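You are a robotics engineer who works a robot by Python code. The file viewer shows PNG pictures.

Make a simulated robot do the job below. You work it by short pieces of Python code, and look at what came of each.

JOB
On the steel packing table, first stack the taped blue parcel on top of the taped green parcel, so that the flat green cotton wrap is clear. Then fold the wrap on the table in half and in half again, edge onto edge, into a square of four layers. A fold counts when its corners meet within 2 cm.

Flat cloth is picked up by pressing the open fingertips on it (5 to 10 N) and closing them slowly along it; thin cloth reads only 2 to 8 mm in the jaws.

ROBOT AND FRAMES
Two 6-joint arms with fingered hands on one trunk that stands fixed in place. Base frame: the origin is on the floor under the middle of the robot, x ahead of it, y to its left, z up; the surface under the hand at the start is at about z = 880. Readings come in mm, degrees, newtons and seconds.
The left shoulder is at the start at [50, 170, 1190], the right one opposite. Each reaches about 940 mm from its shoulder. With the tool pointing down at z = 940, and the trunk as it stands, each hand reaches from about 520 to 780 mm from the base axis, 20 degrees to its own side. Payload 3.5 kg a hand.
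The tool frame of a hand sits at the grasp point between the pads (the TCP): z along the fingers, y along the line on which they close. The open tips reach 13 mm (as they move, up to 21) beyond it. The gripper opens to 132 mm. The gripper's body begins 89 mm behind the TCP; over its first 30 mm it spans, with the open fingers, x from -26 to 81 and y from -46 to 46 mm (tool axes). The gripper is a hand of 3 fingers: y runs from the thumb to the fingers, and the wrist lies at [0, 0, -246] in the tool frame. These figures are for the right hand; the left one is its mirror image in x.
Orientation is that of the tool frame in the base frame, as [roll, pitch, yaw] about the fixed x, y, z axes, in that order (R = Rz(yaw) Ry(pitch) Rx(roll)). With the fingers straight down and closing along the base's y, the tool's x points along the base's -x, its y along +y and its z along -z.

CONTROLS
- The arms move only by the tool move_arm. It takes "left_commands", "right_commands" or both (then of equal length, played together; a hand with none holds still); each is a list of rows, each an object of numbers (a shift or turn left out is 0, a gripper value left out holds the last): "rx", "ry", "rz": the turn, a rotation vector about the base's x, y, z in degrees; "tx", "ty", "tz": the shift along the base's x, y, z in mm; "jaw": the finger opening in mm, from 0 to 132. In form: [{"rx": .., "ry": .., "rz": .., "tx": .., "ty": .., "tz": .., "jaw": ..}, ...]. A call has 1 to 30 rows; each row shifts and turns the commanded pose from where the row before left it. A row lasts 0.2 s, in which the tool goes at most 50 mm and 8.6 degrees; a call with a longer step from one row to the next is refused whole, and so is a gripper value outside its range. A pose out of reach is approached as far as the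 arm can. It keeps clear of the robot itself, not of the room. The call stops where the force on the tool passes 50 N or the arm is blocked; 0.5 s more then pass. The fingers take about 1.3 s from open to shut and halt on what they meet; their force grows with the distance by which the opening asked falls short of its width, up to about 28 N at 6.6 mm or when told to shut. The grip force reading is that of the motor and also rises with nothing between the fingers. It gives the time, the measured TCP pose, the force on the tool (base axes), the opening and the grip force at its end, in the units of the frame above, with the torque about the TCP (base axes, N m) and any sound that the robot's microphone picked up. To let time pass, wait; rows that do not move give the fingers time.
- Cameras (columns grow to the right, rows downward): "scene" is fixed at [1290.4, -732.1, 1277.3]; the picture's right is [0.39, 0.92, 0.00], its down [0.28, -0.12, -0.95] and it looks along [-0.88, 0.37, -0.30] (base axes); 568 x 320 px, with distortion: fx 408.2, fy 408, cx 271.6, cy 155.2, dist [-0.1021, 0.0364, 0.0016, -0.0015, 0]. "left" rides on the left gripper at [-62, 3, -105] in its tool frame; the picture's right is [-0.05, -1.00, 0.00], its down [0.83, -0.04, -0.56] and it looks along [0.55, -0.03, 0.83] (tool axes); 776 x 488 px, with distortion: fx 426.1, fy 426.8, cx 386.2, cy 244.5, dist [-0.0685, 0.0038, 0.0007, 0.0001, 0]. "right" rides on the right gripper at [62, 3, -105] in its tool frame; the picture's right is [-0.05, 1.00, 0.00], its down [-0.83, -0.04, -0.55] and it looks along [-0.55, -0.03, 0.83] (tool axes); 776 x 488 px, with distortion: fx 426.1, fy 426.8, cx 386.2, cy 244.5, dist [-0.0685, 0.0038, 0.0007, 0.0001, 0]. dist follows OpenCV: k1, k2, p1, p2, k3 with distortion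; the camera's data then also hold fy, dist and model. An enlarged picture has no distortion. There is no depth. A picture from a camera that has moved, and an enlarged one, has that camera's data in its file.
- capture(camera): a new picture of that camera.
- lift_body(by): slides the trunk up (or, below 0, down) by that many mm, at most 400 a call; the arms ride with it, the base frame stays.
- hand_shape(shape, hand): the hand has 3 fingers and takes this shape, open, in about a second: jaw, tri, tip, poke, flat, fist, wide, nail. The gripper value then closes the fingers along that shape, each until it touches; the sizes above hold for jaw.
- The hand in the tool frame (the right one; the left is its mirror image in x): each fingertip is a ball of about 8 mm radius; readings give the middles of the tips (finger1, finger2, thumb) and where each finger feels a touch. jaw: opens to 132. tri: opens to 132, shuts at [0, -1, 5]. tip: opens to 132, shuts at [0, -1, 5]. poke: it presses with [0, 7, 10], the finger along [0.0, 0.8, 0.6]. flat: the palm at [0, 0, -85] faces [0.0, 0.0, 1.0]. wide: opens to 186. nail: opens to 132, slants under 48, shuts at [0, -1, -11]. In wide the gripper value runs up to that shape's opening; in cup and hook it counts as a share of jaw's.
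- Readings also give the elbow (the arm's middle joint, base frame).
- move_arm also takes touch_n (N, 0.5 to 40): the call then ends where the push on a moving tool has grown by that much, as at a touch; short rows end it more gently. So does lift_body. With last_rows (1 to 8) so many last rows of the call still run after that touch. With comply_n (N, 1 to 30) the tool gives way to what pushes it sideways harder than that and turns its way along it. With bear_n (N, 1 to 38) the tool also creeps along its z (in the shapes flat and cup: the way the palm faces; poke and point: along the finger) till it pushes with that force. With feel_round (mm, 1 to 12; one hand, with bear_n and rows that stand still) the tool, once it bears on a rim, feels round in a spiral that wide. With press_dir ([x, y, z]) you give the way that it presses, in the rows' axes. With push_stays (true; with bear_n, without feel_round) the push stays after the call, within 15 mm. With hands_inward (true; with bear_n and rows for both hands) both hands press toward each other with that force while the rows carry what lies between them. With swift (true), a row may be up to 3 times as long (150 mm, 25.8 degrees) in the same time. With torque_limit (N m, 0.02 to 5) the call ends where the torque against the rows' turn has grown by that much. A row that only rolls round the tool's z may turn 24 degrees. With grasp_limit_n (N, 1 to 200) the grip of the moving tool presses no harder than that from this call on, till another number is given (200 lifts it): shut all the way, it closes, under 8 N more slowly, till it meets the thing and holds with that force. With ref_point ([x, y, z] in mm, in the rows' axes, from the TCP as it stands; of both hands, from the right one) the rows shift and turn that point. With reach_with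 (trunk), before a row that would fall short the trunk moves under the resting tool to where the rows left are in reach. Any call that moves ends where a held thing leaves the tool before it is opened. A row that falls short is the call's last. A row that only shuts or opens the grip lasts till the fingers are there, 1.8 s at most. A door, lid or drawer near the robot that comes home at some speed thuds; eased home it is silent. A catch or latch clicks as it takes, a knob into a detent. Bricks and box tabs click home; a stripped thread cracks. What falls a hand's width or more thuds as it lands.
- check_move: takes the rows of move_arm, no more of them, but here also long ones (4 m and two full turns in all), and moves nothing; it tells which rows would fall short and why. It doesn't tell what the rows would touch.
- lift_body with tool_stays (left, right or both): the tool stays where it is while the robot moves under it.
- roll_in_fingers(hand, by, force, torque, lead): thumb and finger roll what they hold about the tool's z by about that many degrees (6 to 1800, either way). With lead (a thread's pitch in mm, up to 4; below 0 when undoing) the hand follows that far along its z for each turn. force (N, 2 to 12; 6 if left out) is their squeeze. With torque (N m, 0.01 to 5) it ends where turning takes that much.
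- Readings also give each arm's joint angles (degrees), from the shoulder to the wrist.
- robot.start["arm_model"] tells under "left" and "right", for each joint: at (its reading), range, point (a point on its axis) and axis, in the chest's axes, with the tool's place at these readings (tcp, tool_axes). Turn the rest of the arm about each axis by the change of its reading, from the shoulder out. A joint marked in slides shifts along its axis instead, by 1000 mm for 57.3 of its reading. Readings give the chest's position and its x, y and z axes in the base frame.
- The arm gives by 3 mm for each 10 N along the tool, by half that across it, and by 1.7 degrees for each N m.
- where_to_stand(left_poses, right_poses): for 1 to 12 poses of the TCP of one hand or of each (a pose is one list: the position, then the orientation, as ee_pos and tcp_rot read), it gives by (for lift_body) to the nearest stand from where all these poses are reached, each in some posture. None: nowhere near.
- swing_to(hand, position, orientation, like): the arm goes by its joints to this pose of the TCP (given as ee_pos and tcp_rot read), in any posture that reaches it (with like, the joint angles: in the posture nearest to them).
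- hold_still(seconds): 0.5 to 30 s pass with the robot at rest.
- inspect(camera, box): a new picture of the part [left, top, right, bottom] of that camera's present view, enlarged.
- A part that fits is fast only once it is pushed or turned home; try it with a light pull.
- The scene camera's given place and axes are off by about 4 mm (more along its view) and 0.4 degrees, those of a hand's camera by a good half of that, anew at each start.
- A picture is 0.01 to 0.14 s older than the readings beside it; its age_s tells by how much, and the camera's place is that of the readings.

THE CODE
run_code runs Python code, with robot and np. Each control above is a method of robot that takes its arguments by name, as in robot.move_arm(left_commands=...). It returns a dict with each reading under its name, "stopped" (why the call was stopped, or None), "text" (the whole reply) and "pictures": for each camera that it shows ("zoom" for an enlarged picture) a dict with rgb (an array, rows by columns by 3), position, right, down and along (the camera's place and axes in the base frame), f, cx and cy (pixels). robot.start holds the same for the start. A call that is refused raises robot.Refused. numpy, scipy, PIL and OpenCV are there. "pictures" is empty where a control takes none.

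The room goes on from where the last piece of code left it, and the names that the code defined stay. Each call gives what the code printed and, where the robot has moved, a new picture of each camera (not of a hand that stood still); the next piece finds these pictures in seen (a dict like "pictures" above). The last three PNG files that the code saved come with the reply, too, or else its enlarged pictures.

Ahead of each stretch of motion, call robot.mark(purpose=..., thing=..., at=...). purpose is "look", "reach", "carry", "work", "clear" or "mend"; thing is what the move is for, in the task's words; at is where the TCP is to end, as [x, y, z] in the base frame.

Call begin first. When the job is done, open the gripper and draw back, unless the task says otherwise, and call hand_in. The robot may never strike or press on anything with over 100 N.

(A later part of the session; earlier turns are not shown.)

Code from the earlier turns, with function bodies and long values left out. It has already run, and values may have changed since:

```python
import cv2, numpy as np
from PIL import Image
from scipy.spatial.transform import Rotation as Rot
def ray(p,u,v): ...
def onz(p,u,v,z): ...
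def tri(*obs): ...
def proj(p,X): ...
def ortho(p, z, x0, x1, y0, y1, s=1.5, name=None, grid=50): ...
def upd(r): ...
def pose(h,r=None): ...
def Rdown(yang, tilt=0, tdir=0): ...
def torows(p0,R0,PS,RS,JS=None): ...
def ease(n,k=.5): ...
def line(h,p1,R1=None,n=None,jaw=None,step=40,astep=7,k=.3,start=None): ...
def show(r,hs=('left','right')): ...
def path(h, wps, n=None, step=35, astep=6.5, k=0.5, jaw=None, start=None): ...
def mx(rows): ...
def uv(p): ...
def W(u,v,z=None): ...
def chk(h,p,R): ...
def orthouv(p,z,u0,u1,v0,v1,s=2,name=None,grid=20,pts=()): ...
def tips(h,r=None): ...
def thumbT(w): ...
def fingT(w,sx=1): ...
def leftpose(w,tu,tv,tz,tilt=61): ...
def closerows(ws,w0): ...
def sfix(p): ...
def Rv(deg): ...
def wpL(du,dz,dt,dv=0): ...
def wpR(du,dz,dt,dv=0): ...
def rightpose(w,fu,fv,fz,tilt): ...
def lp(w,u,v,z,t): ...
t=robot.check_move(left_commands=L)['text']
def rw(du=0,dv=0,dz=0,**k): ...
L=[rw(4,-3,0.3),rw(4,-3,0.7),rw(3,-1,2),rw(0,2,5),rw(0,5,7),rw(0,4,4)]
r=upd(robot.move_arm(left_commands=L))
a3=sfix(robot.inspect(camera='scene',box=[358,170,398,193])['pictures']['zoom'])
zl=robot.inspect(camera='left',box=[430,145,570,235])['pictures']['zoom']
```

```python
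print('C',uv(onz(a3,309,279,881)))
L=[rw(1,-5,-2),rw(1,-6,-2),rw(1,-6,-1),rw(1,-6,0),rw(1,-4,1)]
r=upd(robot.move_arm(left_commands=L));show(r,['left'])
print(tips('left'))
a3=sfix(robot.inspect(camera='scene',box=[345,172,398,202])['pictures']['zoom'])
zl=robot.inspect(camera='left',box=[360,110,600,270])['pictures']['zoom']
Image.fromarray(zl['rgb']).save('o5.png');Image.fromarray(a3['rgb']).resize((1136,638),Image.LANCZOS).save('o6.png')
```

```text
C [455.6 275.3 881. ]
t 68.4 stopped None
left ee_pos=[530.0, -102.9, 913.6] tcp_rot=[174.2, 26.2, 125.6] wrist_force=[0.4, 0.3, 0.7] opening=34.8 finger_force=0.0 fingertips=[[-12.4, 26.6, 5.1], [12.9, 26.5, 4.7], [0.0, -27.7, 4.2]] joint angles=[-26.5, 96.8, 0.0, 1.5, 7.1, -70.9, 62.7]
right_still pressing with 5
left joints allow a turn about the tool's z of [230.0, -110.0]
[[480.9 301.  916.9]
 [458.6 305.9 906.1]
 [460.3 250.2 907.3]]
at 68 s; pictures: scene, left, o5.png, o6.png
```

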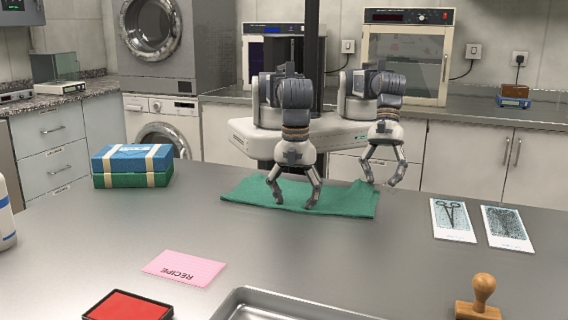

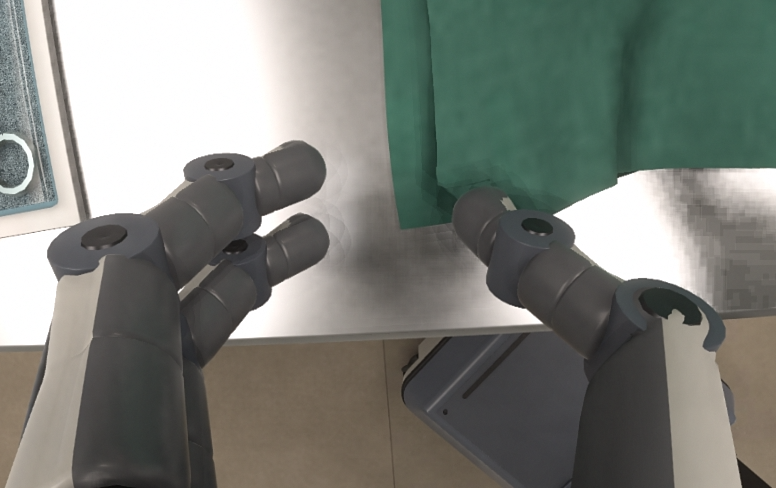

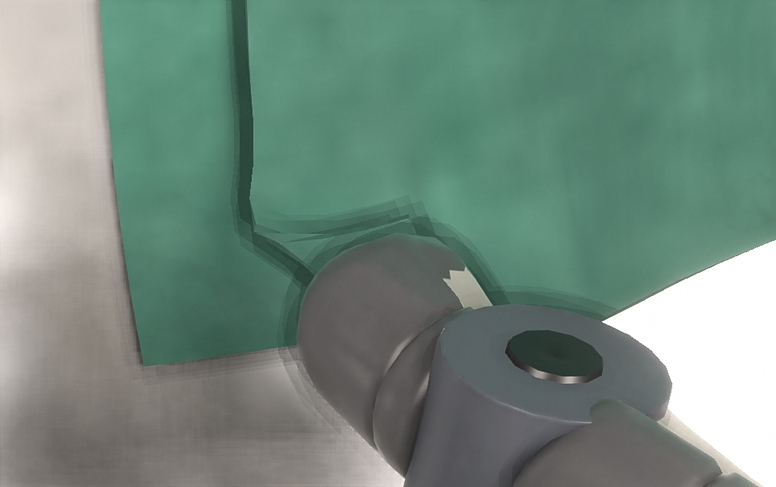

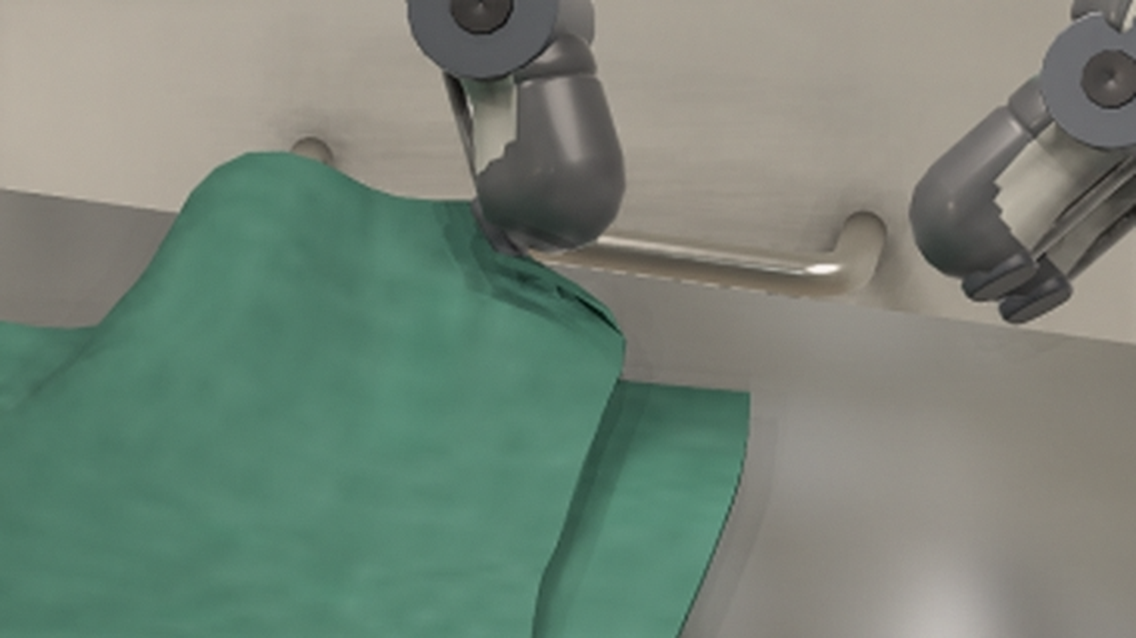

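```python
def lpy(w,u,v,z,t,yaw):
    p,R=lp(w,u,v,z,t);c=W(u,v,z);Q=Rot.from_euler('z',yaw,degrees=True)
    return c+Q.apply(p-c),Q*R
n=11
ws=[36,36,40,44,48,52,56,60,60,60,60];tt=ease(n,.3)
ps=[lpy(ws[i],460-3*tt[i],250+17*min(1,1.4*tt[i]),907+4*tt[i],27+15*tt[i],-65*tt[i]) for i in range(n)]
L=torows(*pose('left'),[q[0] for q in ps],[q[1] for q in ps],ws)
t=robot.check_move(left_commands=L)['text'];print(t.split('\n')[0],mx(L))
if t.startswith('every row'):
    r=upd(robot.move_arm(left_commands=L));show(r)
    print(tips('left'))
    a3=sfix(robot.inspect(camera='scene',box=[335,168,405,222])['pictures']['zoom'])
```

```text
every row is in reach (11, np.float64(4.48482384590163), np.float64(6.6718329433975585))
t 71.1 stopped None
left ee_pos=[556.9, -118.8, 918.9] tcp_rot=[173.1, 42.0, 62.4] wrist_force=[-0.2, 0.5, -0.1] opening=59.3 finger_force=0.2 fingertips=[[-11.5, 38.0, 4.8], [11.9, 38.0, 4.8], [-0.7, -39.0, 4.2]] joint angles=[-13.1, 92.0, 0.0, 8.7, 42.5, -94.2, -9.3]
right ee_pos=[525.2, -341.9, 895.1] tcp_rot=[-179.9, -0.5, 141.0] wrist_force=[-0.6, -0.8, 3.4] opening=51.0 finger_force=0.1 fingertips=[[12.0, 33.0, 4.3], [-11.2, 33.1, 5.7], [-0.2, -33.7, 4.4]] joint angles=[20.0, 97.0, 0.0, 5.1, 0.2, -97.4, -71.1]
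right_still pressing with 5
left joints allow a turn about the tool's z of [160.0, -180.0]
[[533.1 284.5 926.4]
 [528.8 301.4 910.8]
 [458.4 267.8 912.8]]
at 71 s; pictures: scene, left, 148_zoom.png
```

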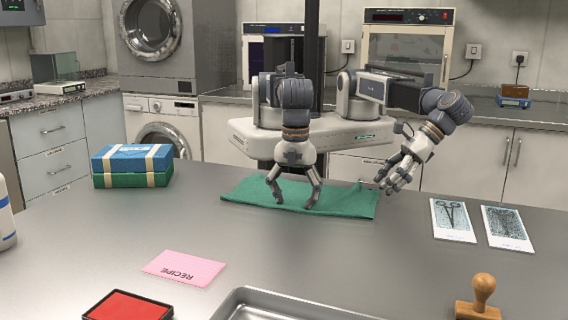

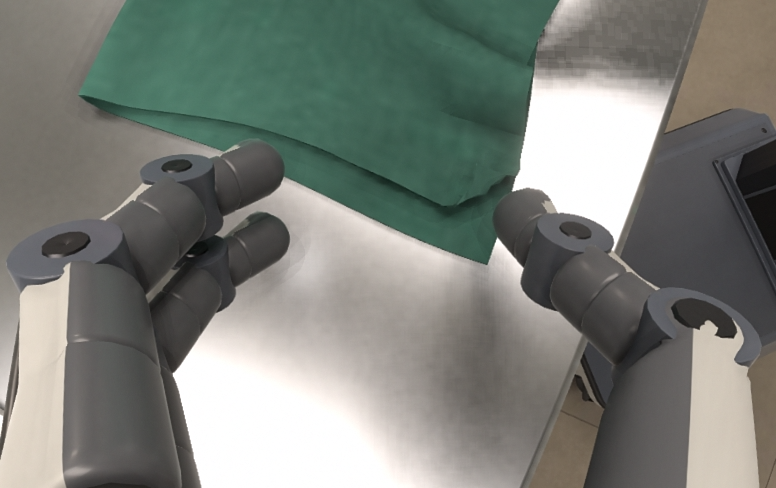

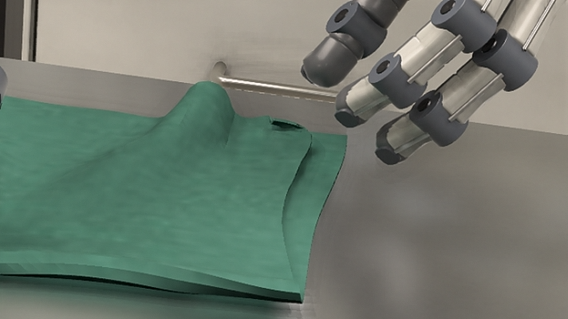

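```python
P11=dict(seen);pl=P11['left']
zl=robot.inspect(camera='left',box=[400,90,620,280])['pictures']['zoom']
a4=sfix(robot.inspect(camera='scene',box=[348,176,384,196])['pictures']['zoom'])
orthouv(pl,884,430,660,120,300,s=4,name='o4.png')
Image.fromarray(zl['rgb']).save('o5.png');Image.fromarray(a4['rgb']).resize((1136,638),Image.LANCZOS).save('o6.png')
```

```text
at 71 s; pictures: o4.png, o5.png, o6.png
```

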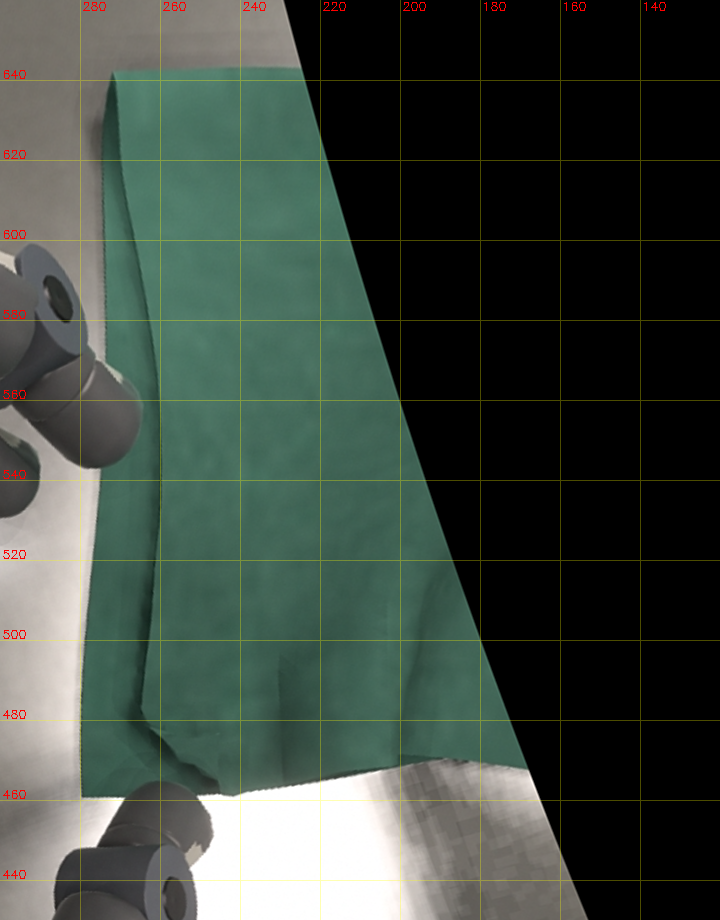

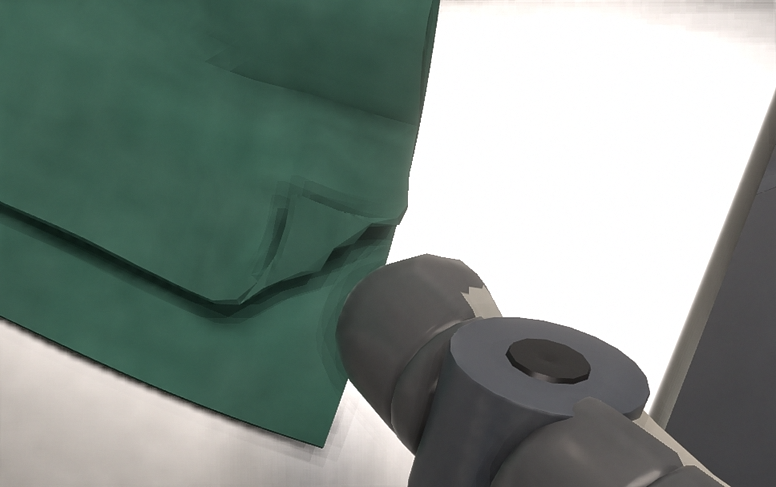

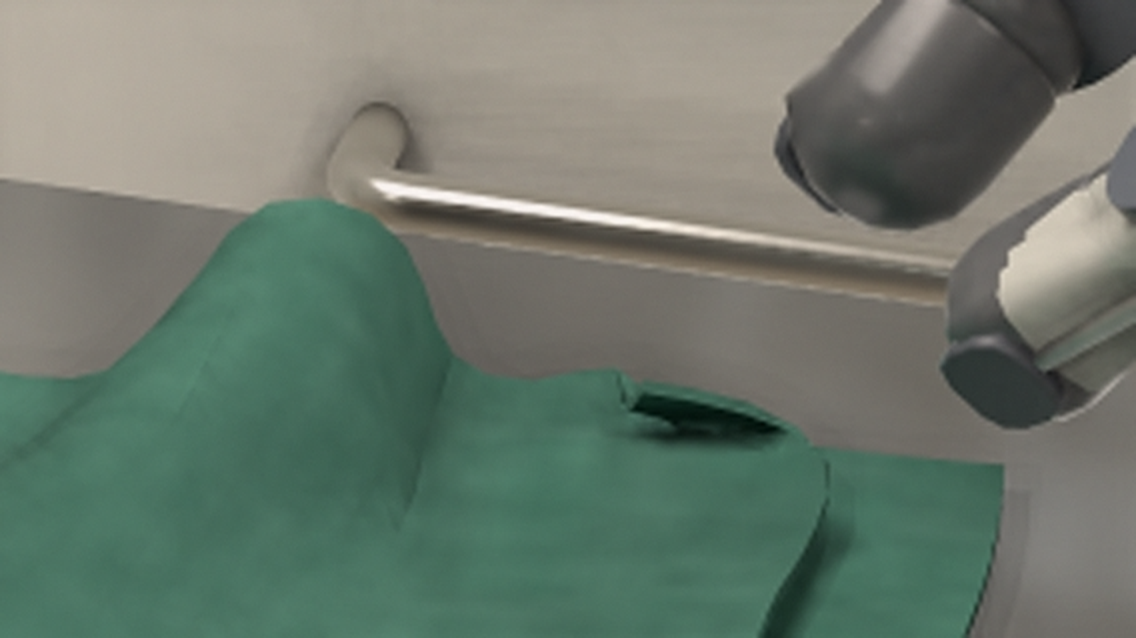

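```python
X,e=tri((zl,292,190),(a4,316,203));print('tip',uv(X),e)
X2,e=tri((zl,222,303),(a4,413,232));print('e2',uv(X2),e)
X3,e=tri((zl,402,218),(a4,308,186));print('e1',uv(X3),e)
X4,e=tri((zl,323,447),(a4,501,233));print('C',uv(X4),e)
n=11;tt=ease(n,.4)
ps=[lpy(36,458+31*tt[i],268-31*tt[i],np.interp(tt[i],[0,.5,.8,1],[913,916,910,899]),42-26*tt[i],-65*(1-tt[i])) for i in range(n)]
L=torows(*pose('left'),[q[0] for q in ps],[q[1] for q in ps],[56,52,48,44,40,36,36,36,36,36,36])
t=robot.check_move(left_commands=L)['text'];print(t.split('\n')[0],mx(L))
if t.startswith('every row'):
    r=upd(robot.move_arm(left_commands=L));show(r)
    print(tips('left'))
    zl=robot.inspect(camera='left',box=[370,140,590,330])['pictures']['zoom']
    a4=sfix(robot.inspect(camera='scene',box=[348,176,384,196])['pictures']['zoom'])
```

```text
tip [477.4 247.3 889.3] [0.4, 0.4]
e2 [481.  265.  887.3] [0.4, 0.4]
e1 [461.1 244.5 885.8] [0.3, 0.3]
C [460.  278.5 880.7] [0.3, 0.3]
every row is in reach (11, np.float64(11.031409282680478), np.float64(7.798511017566806))
t 73.9 stopped None
left ee_pos=[543.2, -133.4, 904.1] tcp_rot=[176.6, 15.5, 126.6] wrist_force=[0.4, -0.3, 0.2] opening=37.7 finger_force=0.1 fingertips=[[-11.9, 25.7, 5.1], [11.9, 25.9, 5.0], [-0.3, -27.3, 4.1]] joint angles=[-30.3, 96.7, 0.0, 5.5, 3.0, -81.2, 67.2]
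right ee_pos=[524.7, -341.5, 896.1] tcp_rot=[-179.9, -0.5, 141.0] wrist_force=[-1.7, 1.1, 4.5] opening=50.2 finger_force=0.1 fingertips=[[12.0, 33.0, 4.3], [-11.2, 33.1, 5.7], [-0.2, -33.7, 4.4]] joint angles=[20.0, 96.9, 0.0, 5.1, 0.2, -97.3, -71.1]
right_still pressing with 5
left joints allow a turn about the tool's z of [240.0, -100.0]
[[510.7 286.4 903.8]
 [488.3 291.2 897.6]
 [489.8 236.6 898.7]]
at 74 s; pictures: scene, left, 154_zoom.png, 155_zoom.png
```

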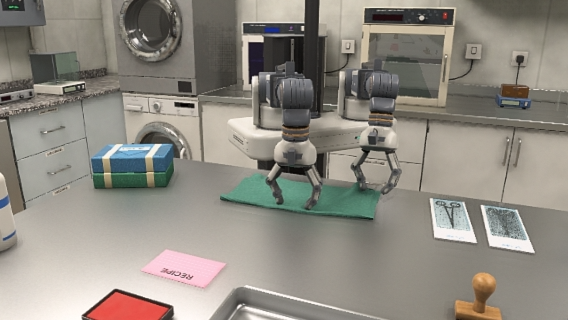

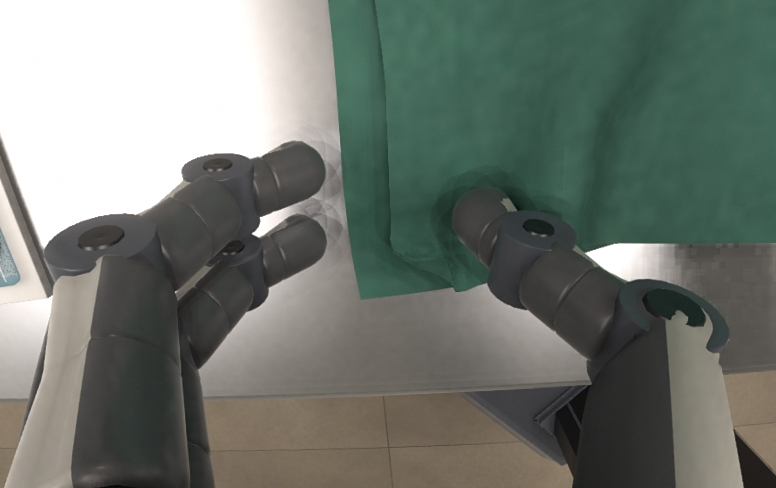

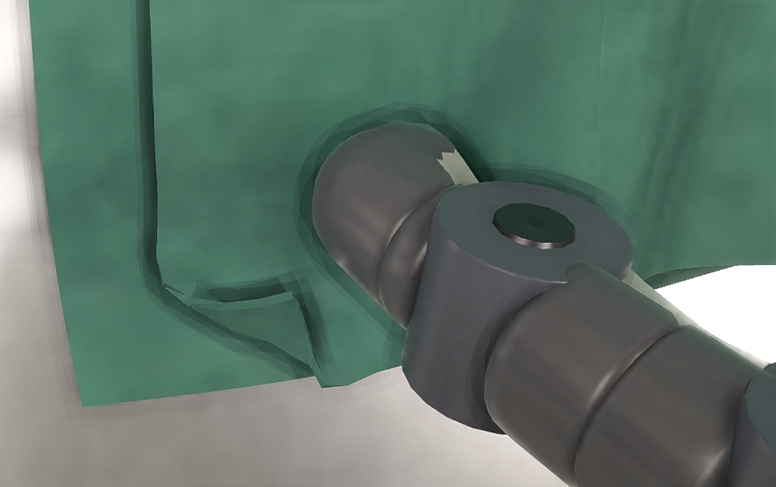

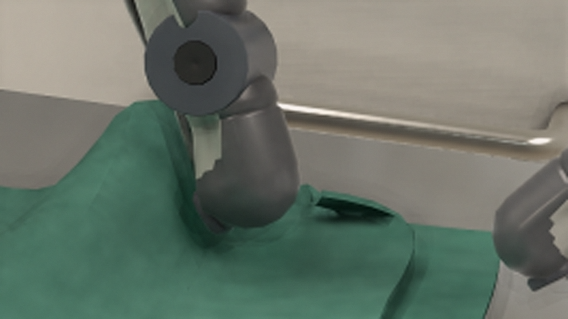

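```python
L=[rw(-1.5,1.3,-3),rw(-2.5,2.1,-1.3),rw(-3,2.7,0),rw(-2.5,2.7,1.5),rw(-2.3,2.7,2),rw(-2.3,2.7,2),rw(-2,2.7,1.5)]
r=upd(robot.move_arm(left_commands=L));show(r,['left'])
print(tips('left'))
zl=robot.inspect(camera='left',box=[370,140,590,330])['pictures']['zoom']
a4=sfix(robot.inspect(camera='scene',box=[348,176,384,196])['pictures']['zoom'])
```

```text
t 75.6 stopped None
left ee_pos=[544.0, -108.1, 908.4] tcp_rot=[176.7, 15.5, 126.4] wrist_force=[0.1, -0.5, 0.0] opening=37.7 finger_force=0.0 fingertips=[[-11.9, 25.7, 5.1], [11.9, 25.9, 5.0], [-0.3, -27.3, 4.1]] joint angles=[-28.0, 97.3, 0.0, 4.9, 3.6, -81.9, 64.8]
right_still pressing with 5
left joints allow a turn about the tool's z of [230.0, -100.0]
[[494.5 305.7 908.1]
 [472.1 310.6 901.8]
 [473.4 256.  903. ]]
at 76 s; pictures: scene, left, 158_zoom.png, 159_zoom.png
```

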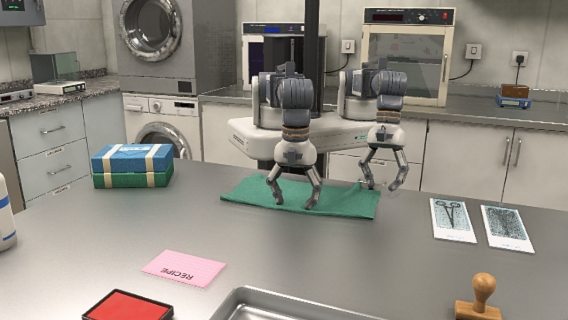

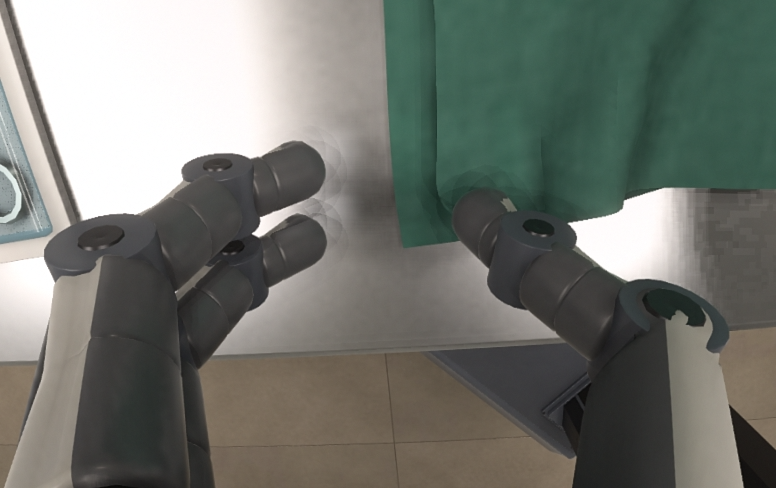

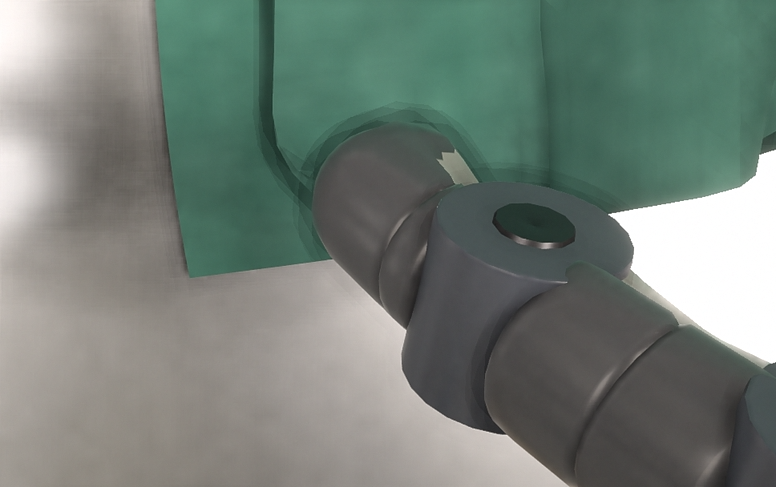

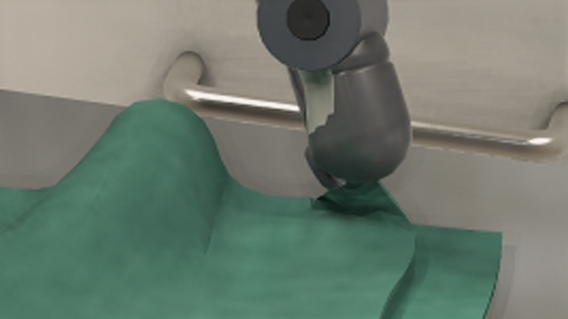

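```python
L=[rw(-2.3,2.5,-0.5),rw(-2.5,2.7,-1),rw(-2.5,2.7,-1),rw(-2.5,2.7,-1),rw(-2,2.2,-0.5)]
r=upd(robot.move_arm(left_commands=L));show(r,['left'])
print(tips('left'))
zl=robot.inspect(camera='left',box=[400,110,620,300])['pictures']['zoom']
a4=sfix(robot.inspect(camera='scene',box=[348,176,384,196])['pictures']['zoom'])
```

```text
t 76.9 stopped None
left ee_pos=[543.3, -92.1, 903.2] tcp_rot=[176.7, 15.4, 126.4] wrist_force=[-0.4, 0.1, 0.2] opening=37.7 finger_force=0.2 fingertips=[[-11.9, 25.7, 5.1], [11.9, 25.9, 5.0], [-0.3, -27.3, 4.1]] joint angles=[-26.2, 96.8, 0.0, 4.4, 4.1, -81.6, 63.0]
right_still pressing with 5
left joints allow a turn about the tool's z of [230.0, -110.0]
[[483.3 317.2 902.9]
 [460.9 322.  896.7]
 [462.2 267.4 897.8]]
at 77 s; pictures: scene, left, 162_zoom.png, 163_zoom.png
```

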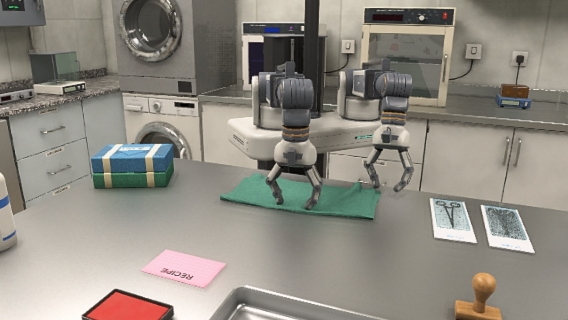

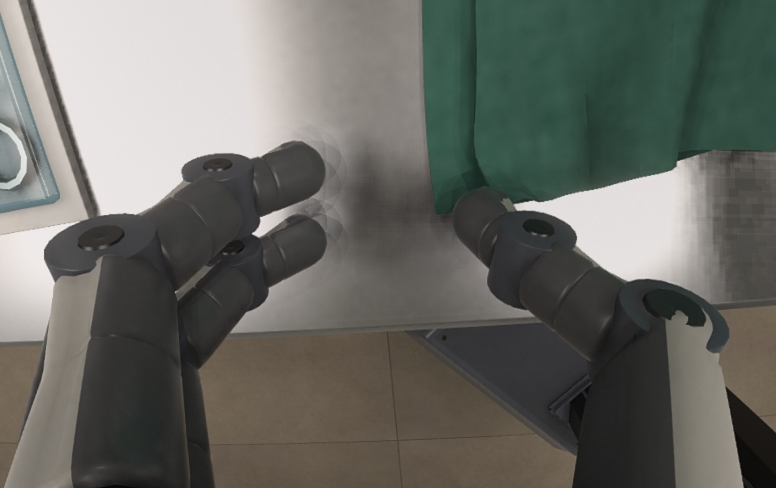

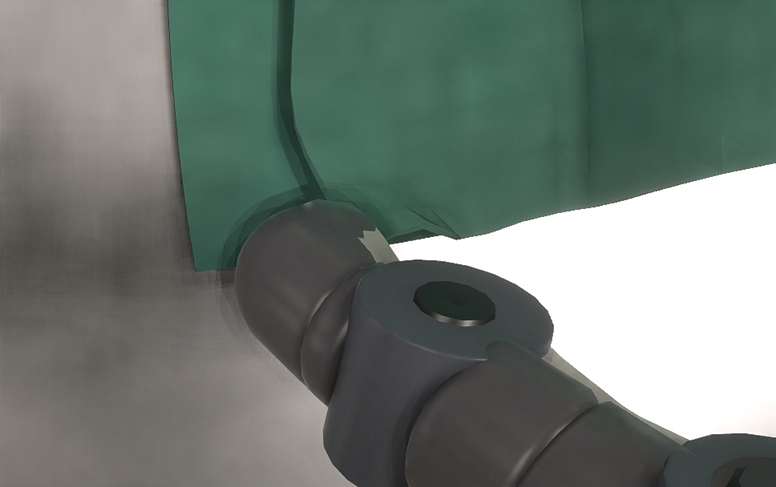

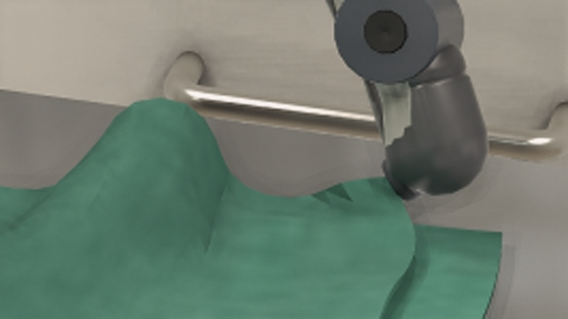

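```python
L=path('left',[lp(36,462,270,908,16),lp(36,478,255,913,20),lp(36,494,238,905,26),lp(36,495,236,898,28)],n=8,k=.4)
r=upd(robot.move_arm(left_commands=L));show(r,['left'])
print(tips('left'))
zl=robot.inspect(camera='left',box=[340,140,640,330])['pictures']['zoom']
a4=sfix(robot.inspect(camera='scene',box=[342,176,386,201])['pictures']['zoom'])
```

```text
t 79.0 stopped None
left ee_pos=[546.0, -135.9, 904.7] tcp_rot=[173.6, 27.4, 124.8] wrist_force=[0.6, 0.1, 0.4] opening=37.7 finger_force=0.1 fingertips=[[-11.9, 25.7, 5.1], [11.9, 25.9, 5.0], [-0.3, -27.3, 4.1]] joint angles=[-29.3, 95.0, 0.0, 2.9, 6.1, -67.5, 64.8]
right_still pressing with 5
left joints allow a turn about the tool's z of [230.0, -100.0]
[[514.4 286.2 908.2]
 [493.8 291.3 897.4]
 [494.5 236.7 898.5]]
at 79 s; pictures: scene, left, 166_zoom.png, 167_zoom.png
```

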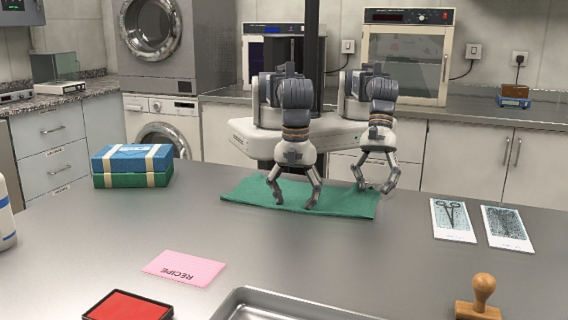

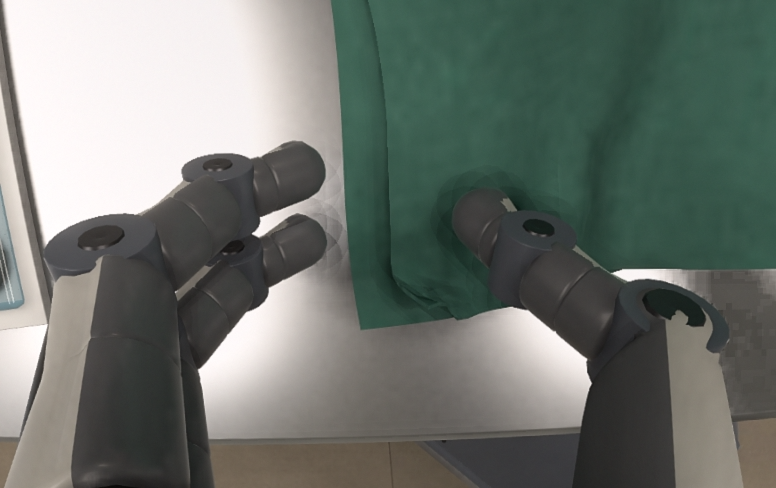

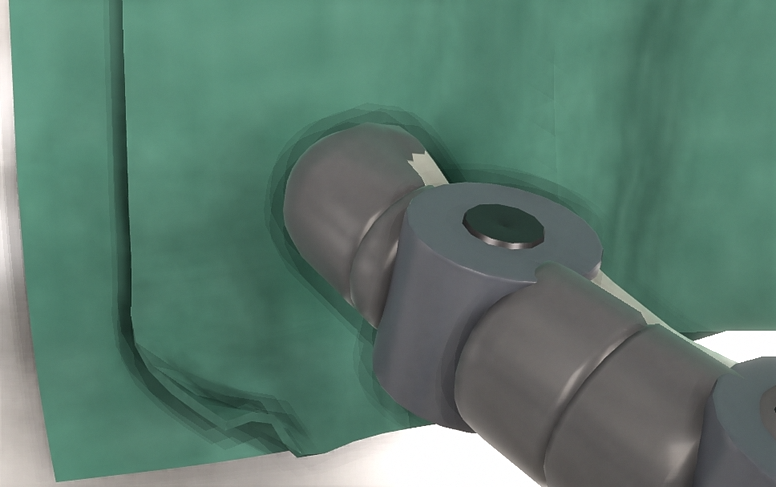

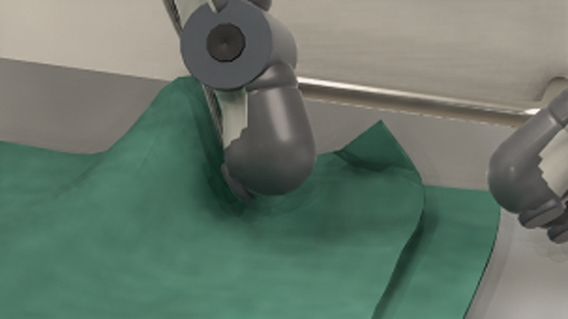

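```python
r=upd(robot.move_arm(left_commands=[rw(0,0,-3),rw(0,0,-2),rw(),rw(),rw(-0.7,4),rw(-0.7,4),rw(-0.7,4),rw(-0.7,4)],bear_n=1.2,press_dir=[0,0,-1]));show(r)
print(tips('left'))
zl=robot.inspect(camera='left',box=[340,140,640,330])['pictures']['zoom']
a4=sfix(robot.inspect(camera='scene',box=[335,176,388,206])['pictures']['zoom'])
```

```text
t 81.1 stopped None
left ee_pos=[554.4, -121.8, 898.5] tcp_rot=[173.7, 27.5, 125.0] wrist_force=[-1.1, -1.0, 4.4] opening=36.6 finger_force=0.0 fingertips=[[-11.9, 25.7, 5.1], [11.9, 25.9, 5.0], [0.2, -27.7, 5.4]] joint angles=[-27.3, 94.3, 0.0, 2.9, 7.4, -67.0, 62.5]
right ee_pos=[524.4, -341.4, 896.2] tcp_rot=[-180.0, -0.4, 141.0] wrist_force=[-0.1, -0.1, 5.9] opening=49.4 finger_force=0.0 fingertips=[[12.0, 33.0, 4.3], [-12.0, 32.9, 6.4], [-0.2, -33.7, 4.4]] joint angles=[20.0, 96.9, 0.0, 5.1, 0.2, -97.3, -71.0]
left_touch [None, None, [4.9, -32.0, 15.1]]
right_still pressing with 5
left joints allow a turn about the tool's z of [230.0, -110.0]
[[511.2 302.4 902. ]
 [490.6 307.3 891.1]
 [491.5 252.5 891. ]]
at 81 s; pictures: scene, left, 170_zoom.png, 171_zoom.png
```

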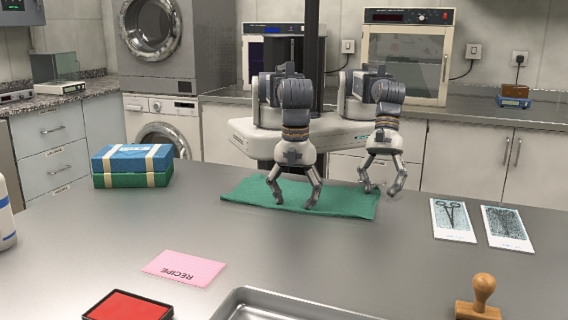

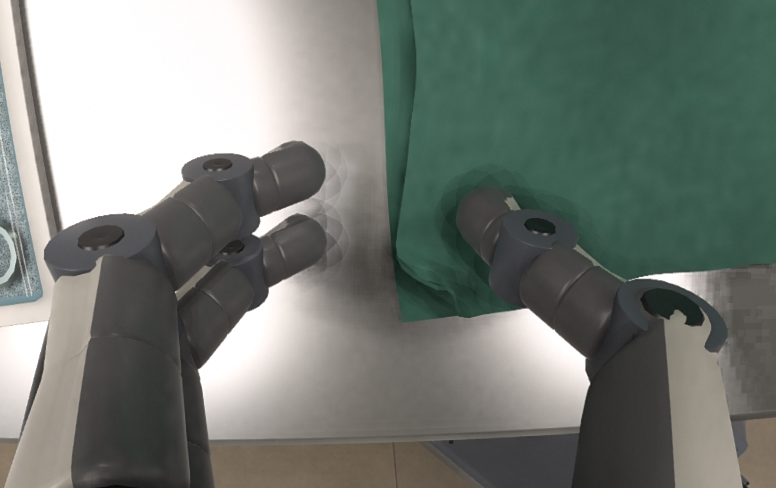

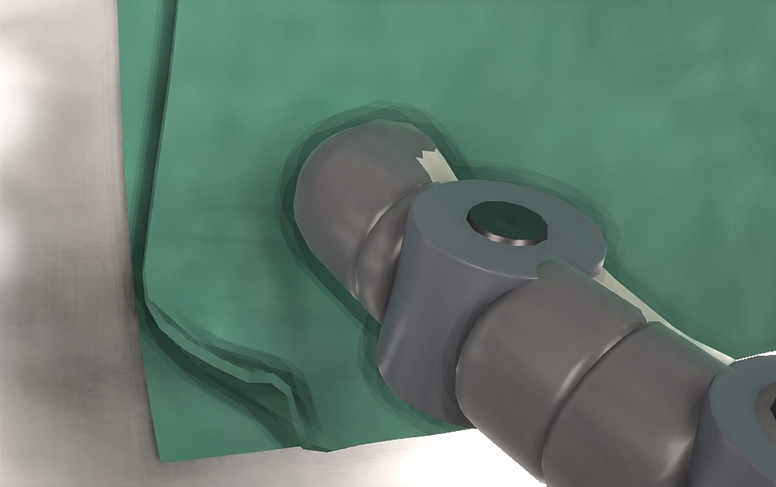

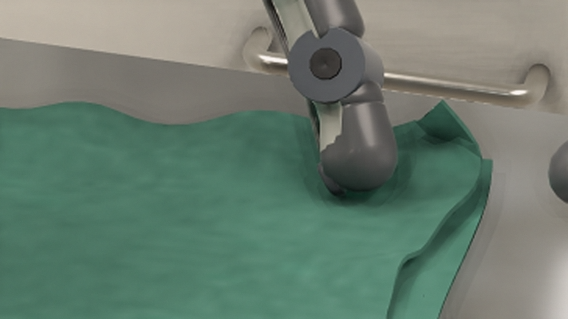

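```python
X,e=tri((zl,275,378),(a4,443,101));print('tip',uv(X),e)
X4,e=tri((zl,160,461),(a4,492,160));print('C',uv(X4),e)
L=[rw(0,0,3.5),rw(-4,3,3),rw(-6,5,1.5),rw(-6,5.5,0),rw(-5,5,-1.5),rw(-3,3,-2),rw(-1,1,-2)]
r=upd(robot.move_arm(left_commands=L));show(r,['left']);print(tips('left'))
r=upd(robot.move_arm(left_commands=[rw(0,0,-1),rw(),rw(),rw(),rw(),rw()],bear_n=4,press_dir=[0,0,-1]));show(r,['left']);print(tips('left'))
zl=robot.inspect(camera='left',box=[380,110,640,290])['pictures']['zoom']
a4=sfix(robot.inspect(camera='scene',box=[345,176,389,201])['pictures']['zoom'])
```

```text
tip [473.3 265.2 899.5] [1.8, 1.8]
C [459.9 278.9 880.8] [0.2, 0.2]
t 83.0 stopped None
left ee_pos=[549.8, -89.8, 900.0] tcp_rot=[174.0, 27.7, 125.3] wrist_force=[0.6, -5.7, 0.5] opening=39.0 finger_force=0.1 fingertips=[[-11.9, 25.7, 5.1], [11.9, 25.9, 5.0], [0.5, -28.7, 3.9]] joint angles=[-23.7, 94.6, 0.0, 1.9, 9.2, -67.7, 58.9]
right_still pressing with 5
left joints allow a turn about the tool's z of [230.0, -110.0]
[[486.3 323.2 903.4]
 [465.8 328.  892.5]
 [465.6 272.3 893.7]]
t 84.7 stopped None
left ee_pos=[551.1, -88.6, 898.3] tcp_rot=[173.6, 27.7, 125.0] wrist_force=[0.6, 0.4, 6.9] opening=35.5 finger_force=0.1 fingertips=[[-11.9, 25.7, 5.1], [11.9, 25.9, 5.0], [0.3, -26.0, 4.1]] joint angles=[-23.6, 94.3, 0.0, 1.9, 9.1, -67.5, 58.6]
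left_mean force [0.3, -0.87, 4.24]
left_touch [None, [16.2, 24.2, 15.6], None]
right_mean force [-0.47, 0.83, 4.43]
right_still pressing with 5
left joints allow a turn about the tool's z of [230.0, -110.0]
[[486.5 324.9 901.9]
 [466.  329.9 890.9]
 [466.5 276.7 892. ]]
at 85 s; pictures: scene, left, 175_zoom.png, 176_zoom.png
```

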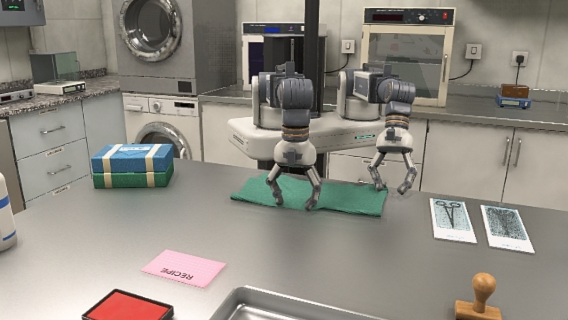

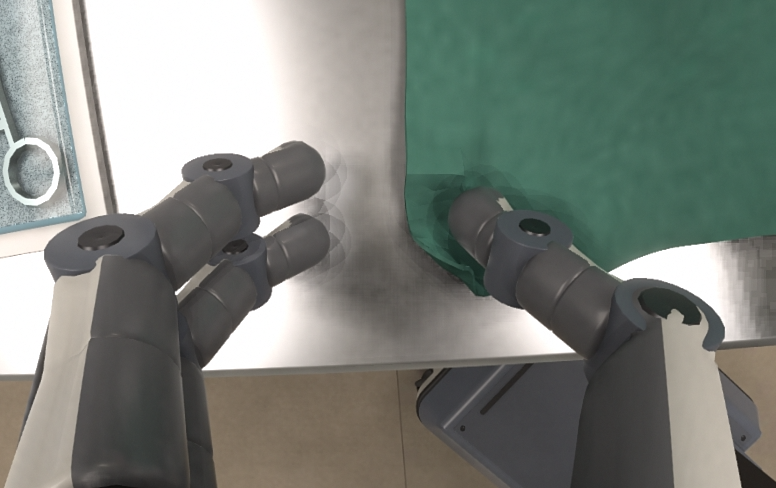

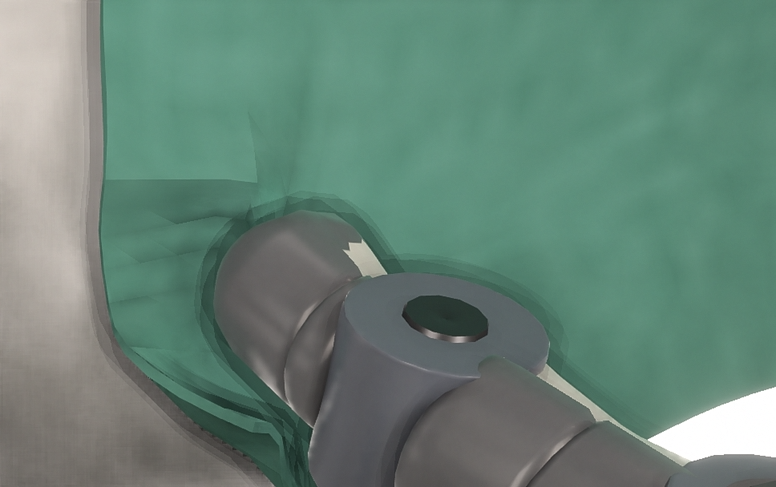

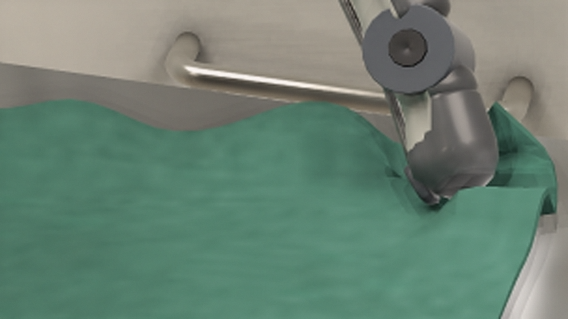

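```python
zc=sfix(robot.inspect(camera='scene',box=[215,160,400,240])['pictures']['zoom'])
a1=sfix(robot.inspect(camera='scene',box=[222,166,292,206])['pictures']['zoom'])
a4=sfix(robot.inspect(camera='scene',box=[362,178,398,198])['pictures']['zoom'])
Image.fromarray(zc['rgb']).resize((1136,638),Image.LANCZOS).save('o4.png');Image.fromarray(a1['rgb']).resize((1136,638),Image.LANCZOS).save('o5.png');Image.fromarray(a4['rgb']).resize((1136,638),Image.LANCZOS).save('o6.png')
```

```text
at 85 s; pictures: o4.png, o5.png, o6.png
```

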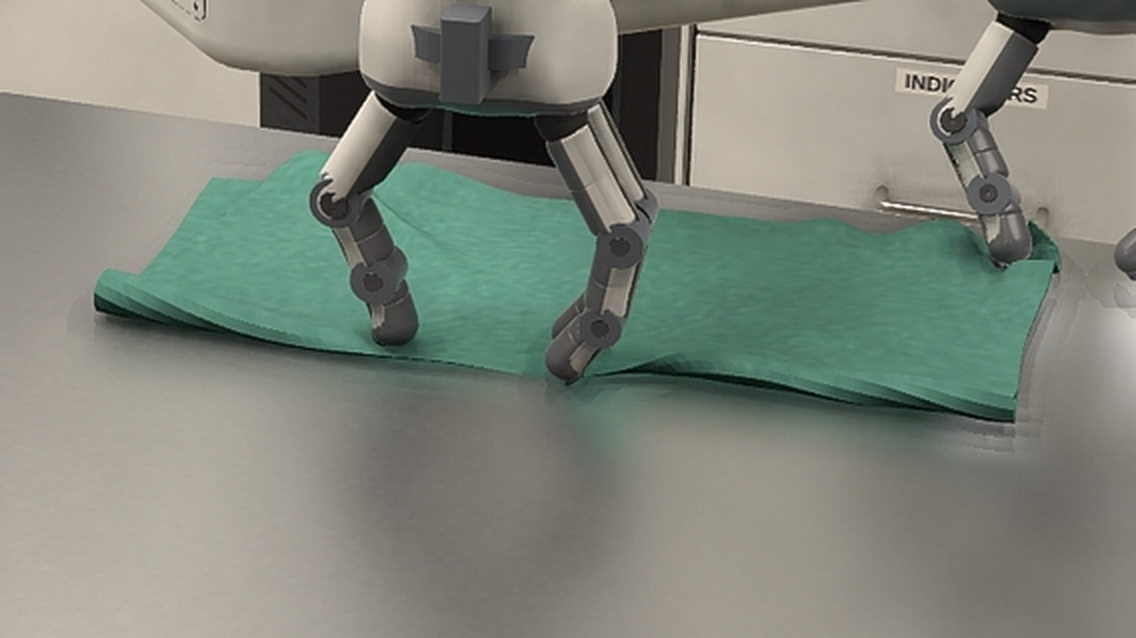

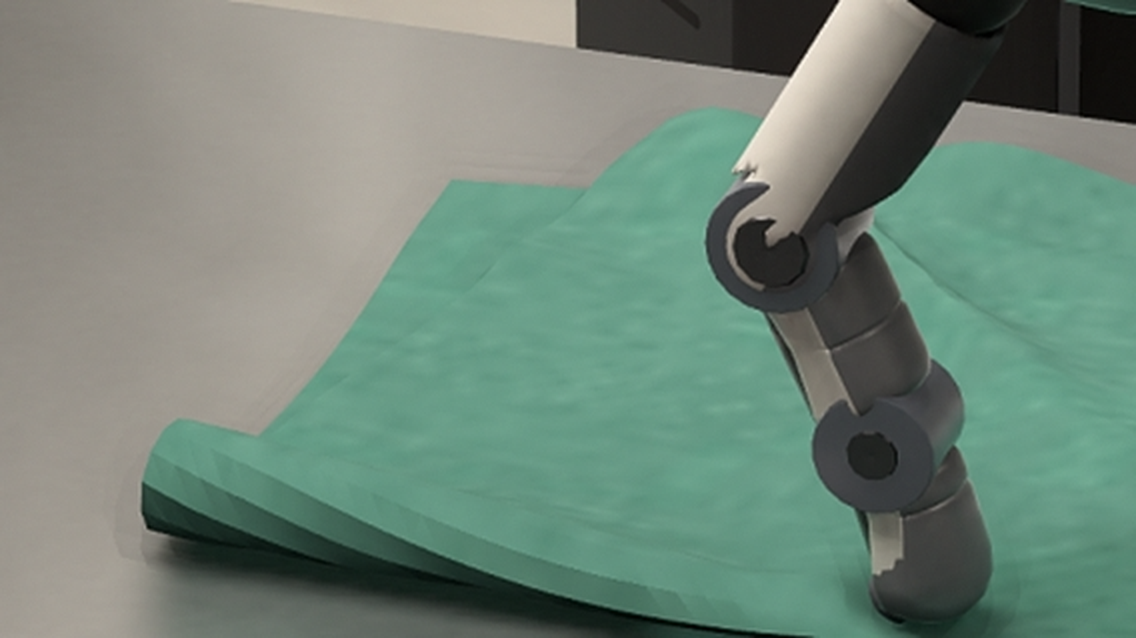

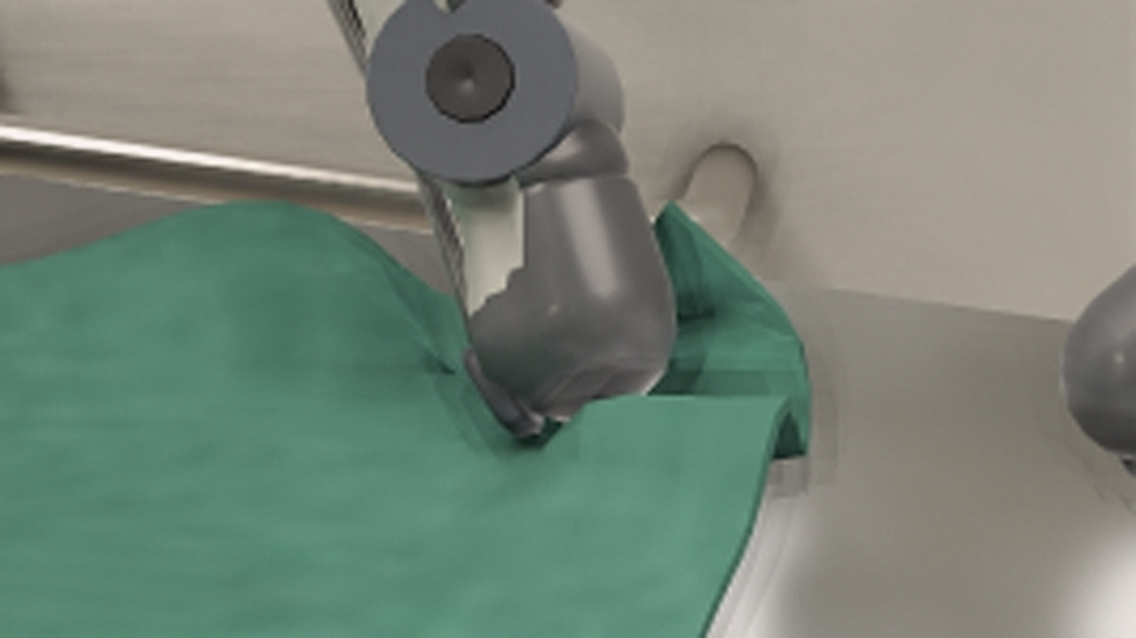

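```python
L=[rw(-1,-2,2.5),rw(-1.5,-3,4),rw(-1.5,-3,4),rw(-1,-2,4),rw(0,-1,3)]
r=upd(robot.move_arm(left_commands=L));show(r);print(tips('left'))
zl=robot.inspect(camera='left',box=[380,110,640,290])['pictures']['zoom']
a4=sfix(robot.inspect(camera='scene',box=[352,174,398,200])['pictures']['zoom'])
```

```text
t 86.2 stopped None
left ee_pos=[540.2, -92.1, 912.8] tcp_rot=[173.8, 27.6, 125.1] wrist_force=[-0.7, -0.5, 0.0] opening=35.9 finger_force=0.1 fingertips=[[-11.9, 25.7, 5.1], [11.4, 25.8, 6.5], [0.2, -26.7, 3.8]] joint angles=[-24.7, 96.5, 0.0, 1.5, 8.5, -69.6, 60.1]
right ee_pos=[523.6, -343.1, 895.4] tcp_rot=[-180.0, -0.7, 140.9] wrist_force=[-1.2, 1.4, 4.8] opening=50.3 finger_force=0.1 fingertips=[[12.3, 33.2, 5.2], [-11.9, 33.2, 5.7], [-0.2, -33.7, 4.4]] joint angles=[20.0, 96.9, 0.0, 5.1, 0.1, -97.5, -71.0]
right_still pressing with 5
left joints allow a turn about the tool's z of [230.0, -110.0]
[[480.8 315.  916.3]
 [461.3 319.8 904.3]
 [460.5 266.1 906.8]]
at 86 s; pictures: scene, left, 182_zoom.png, 183_zoom.png
```

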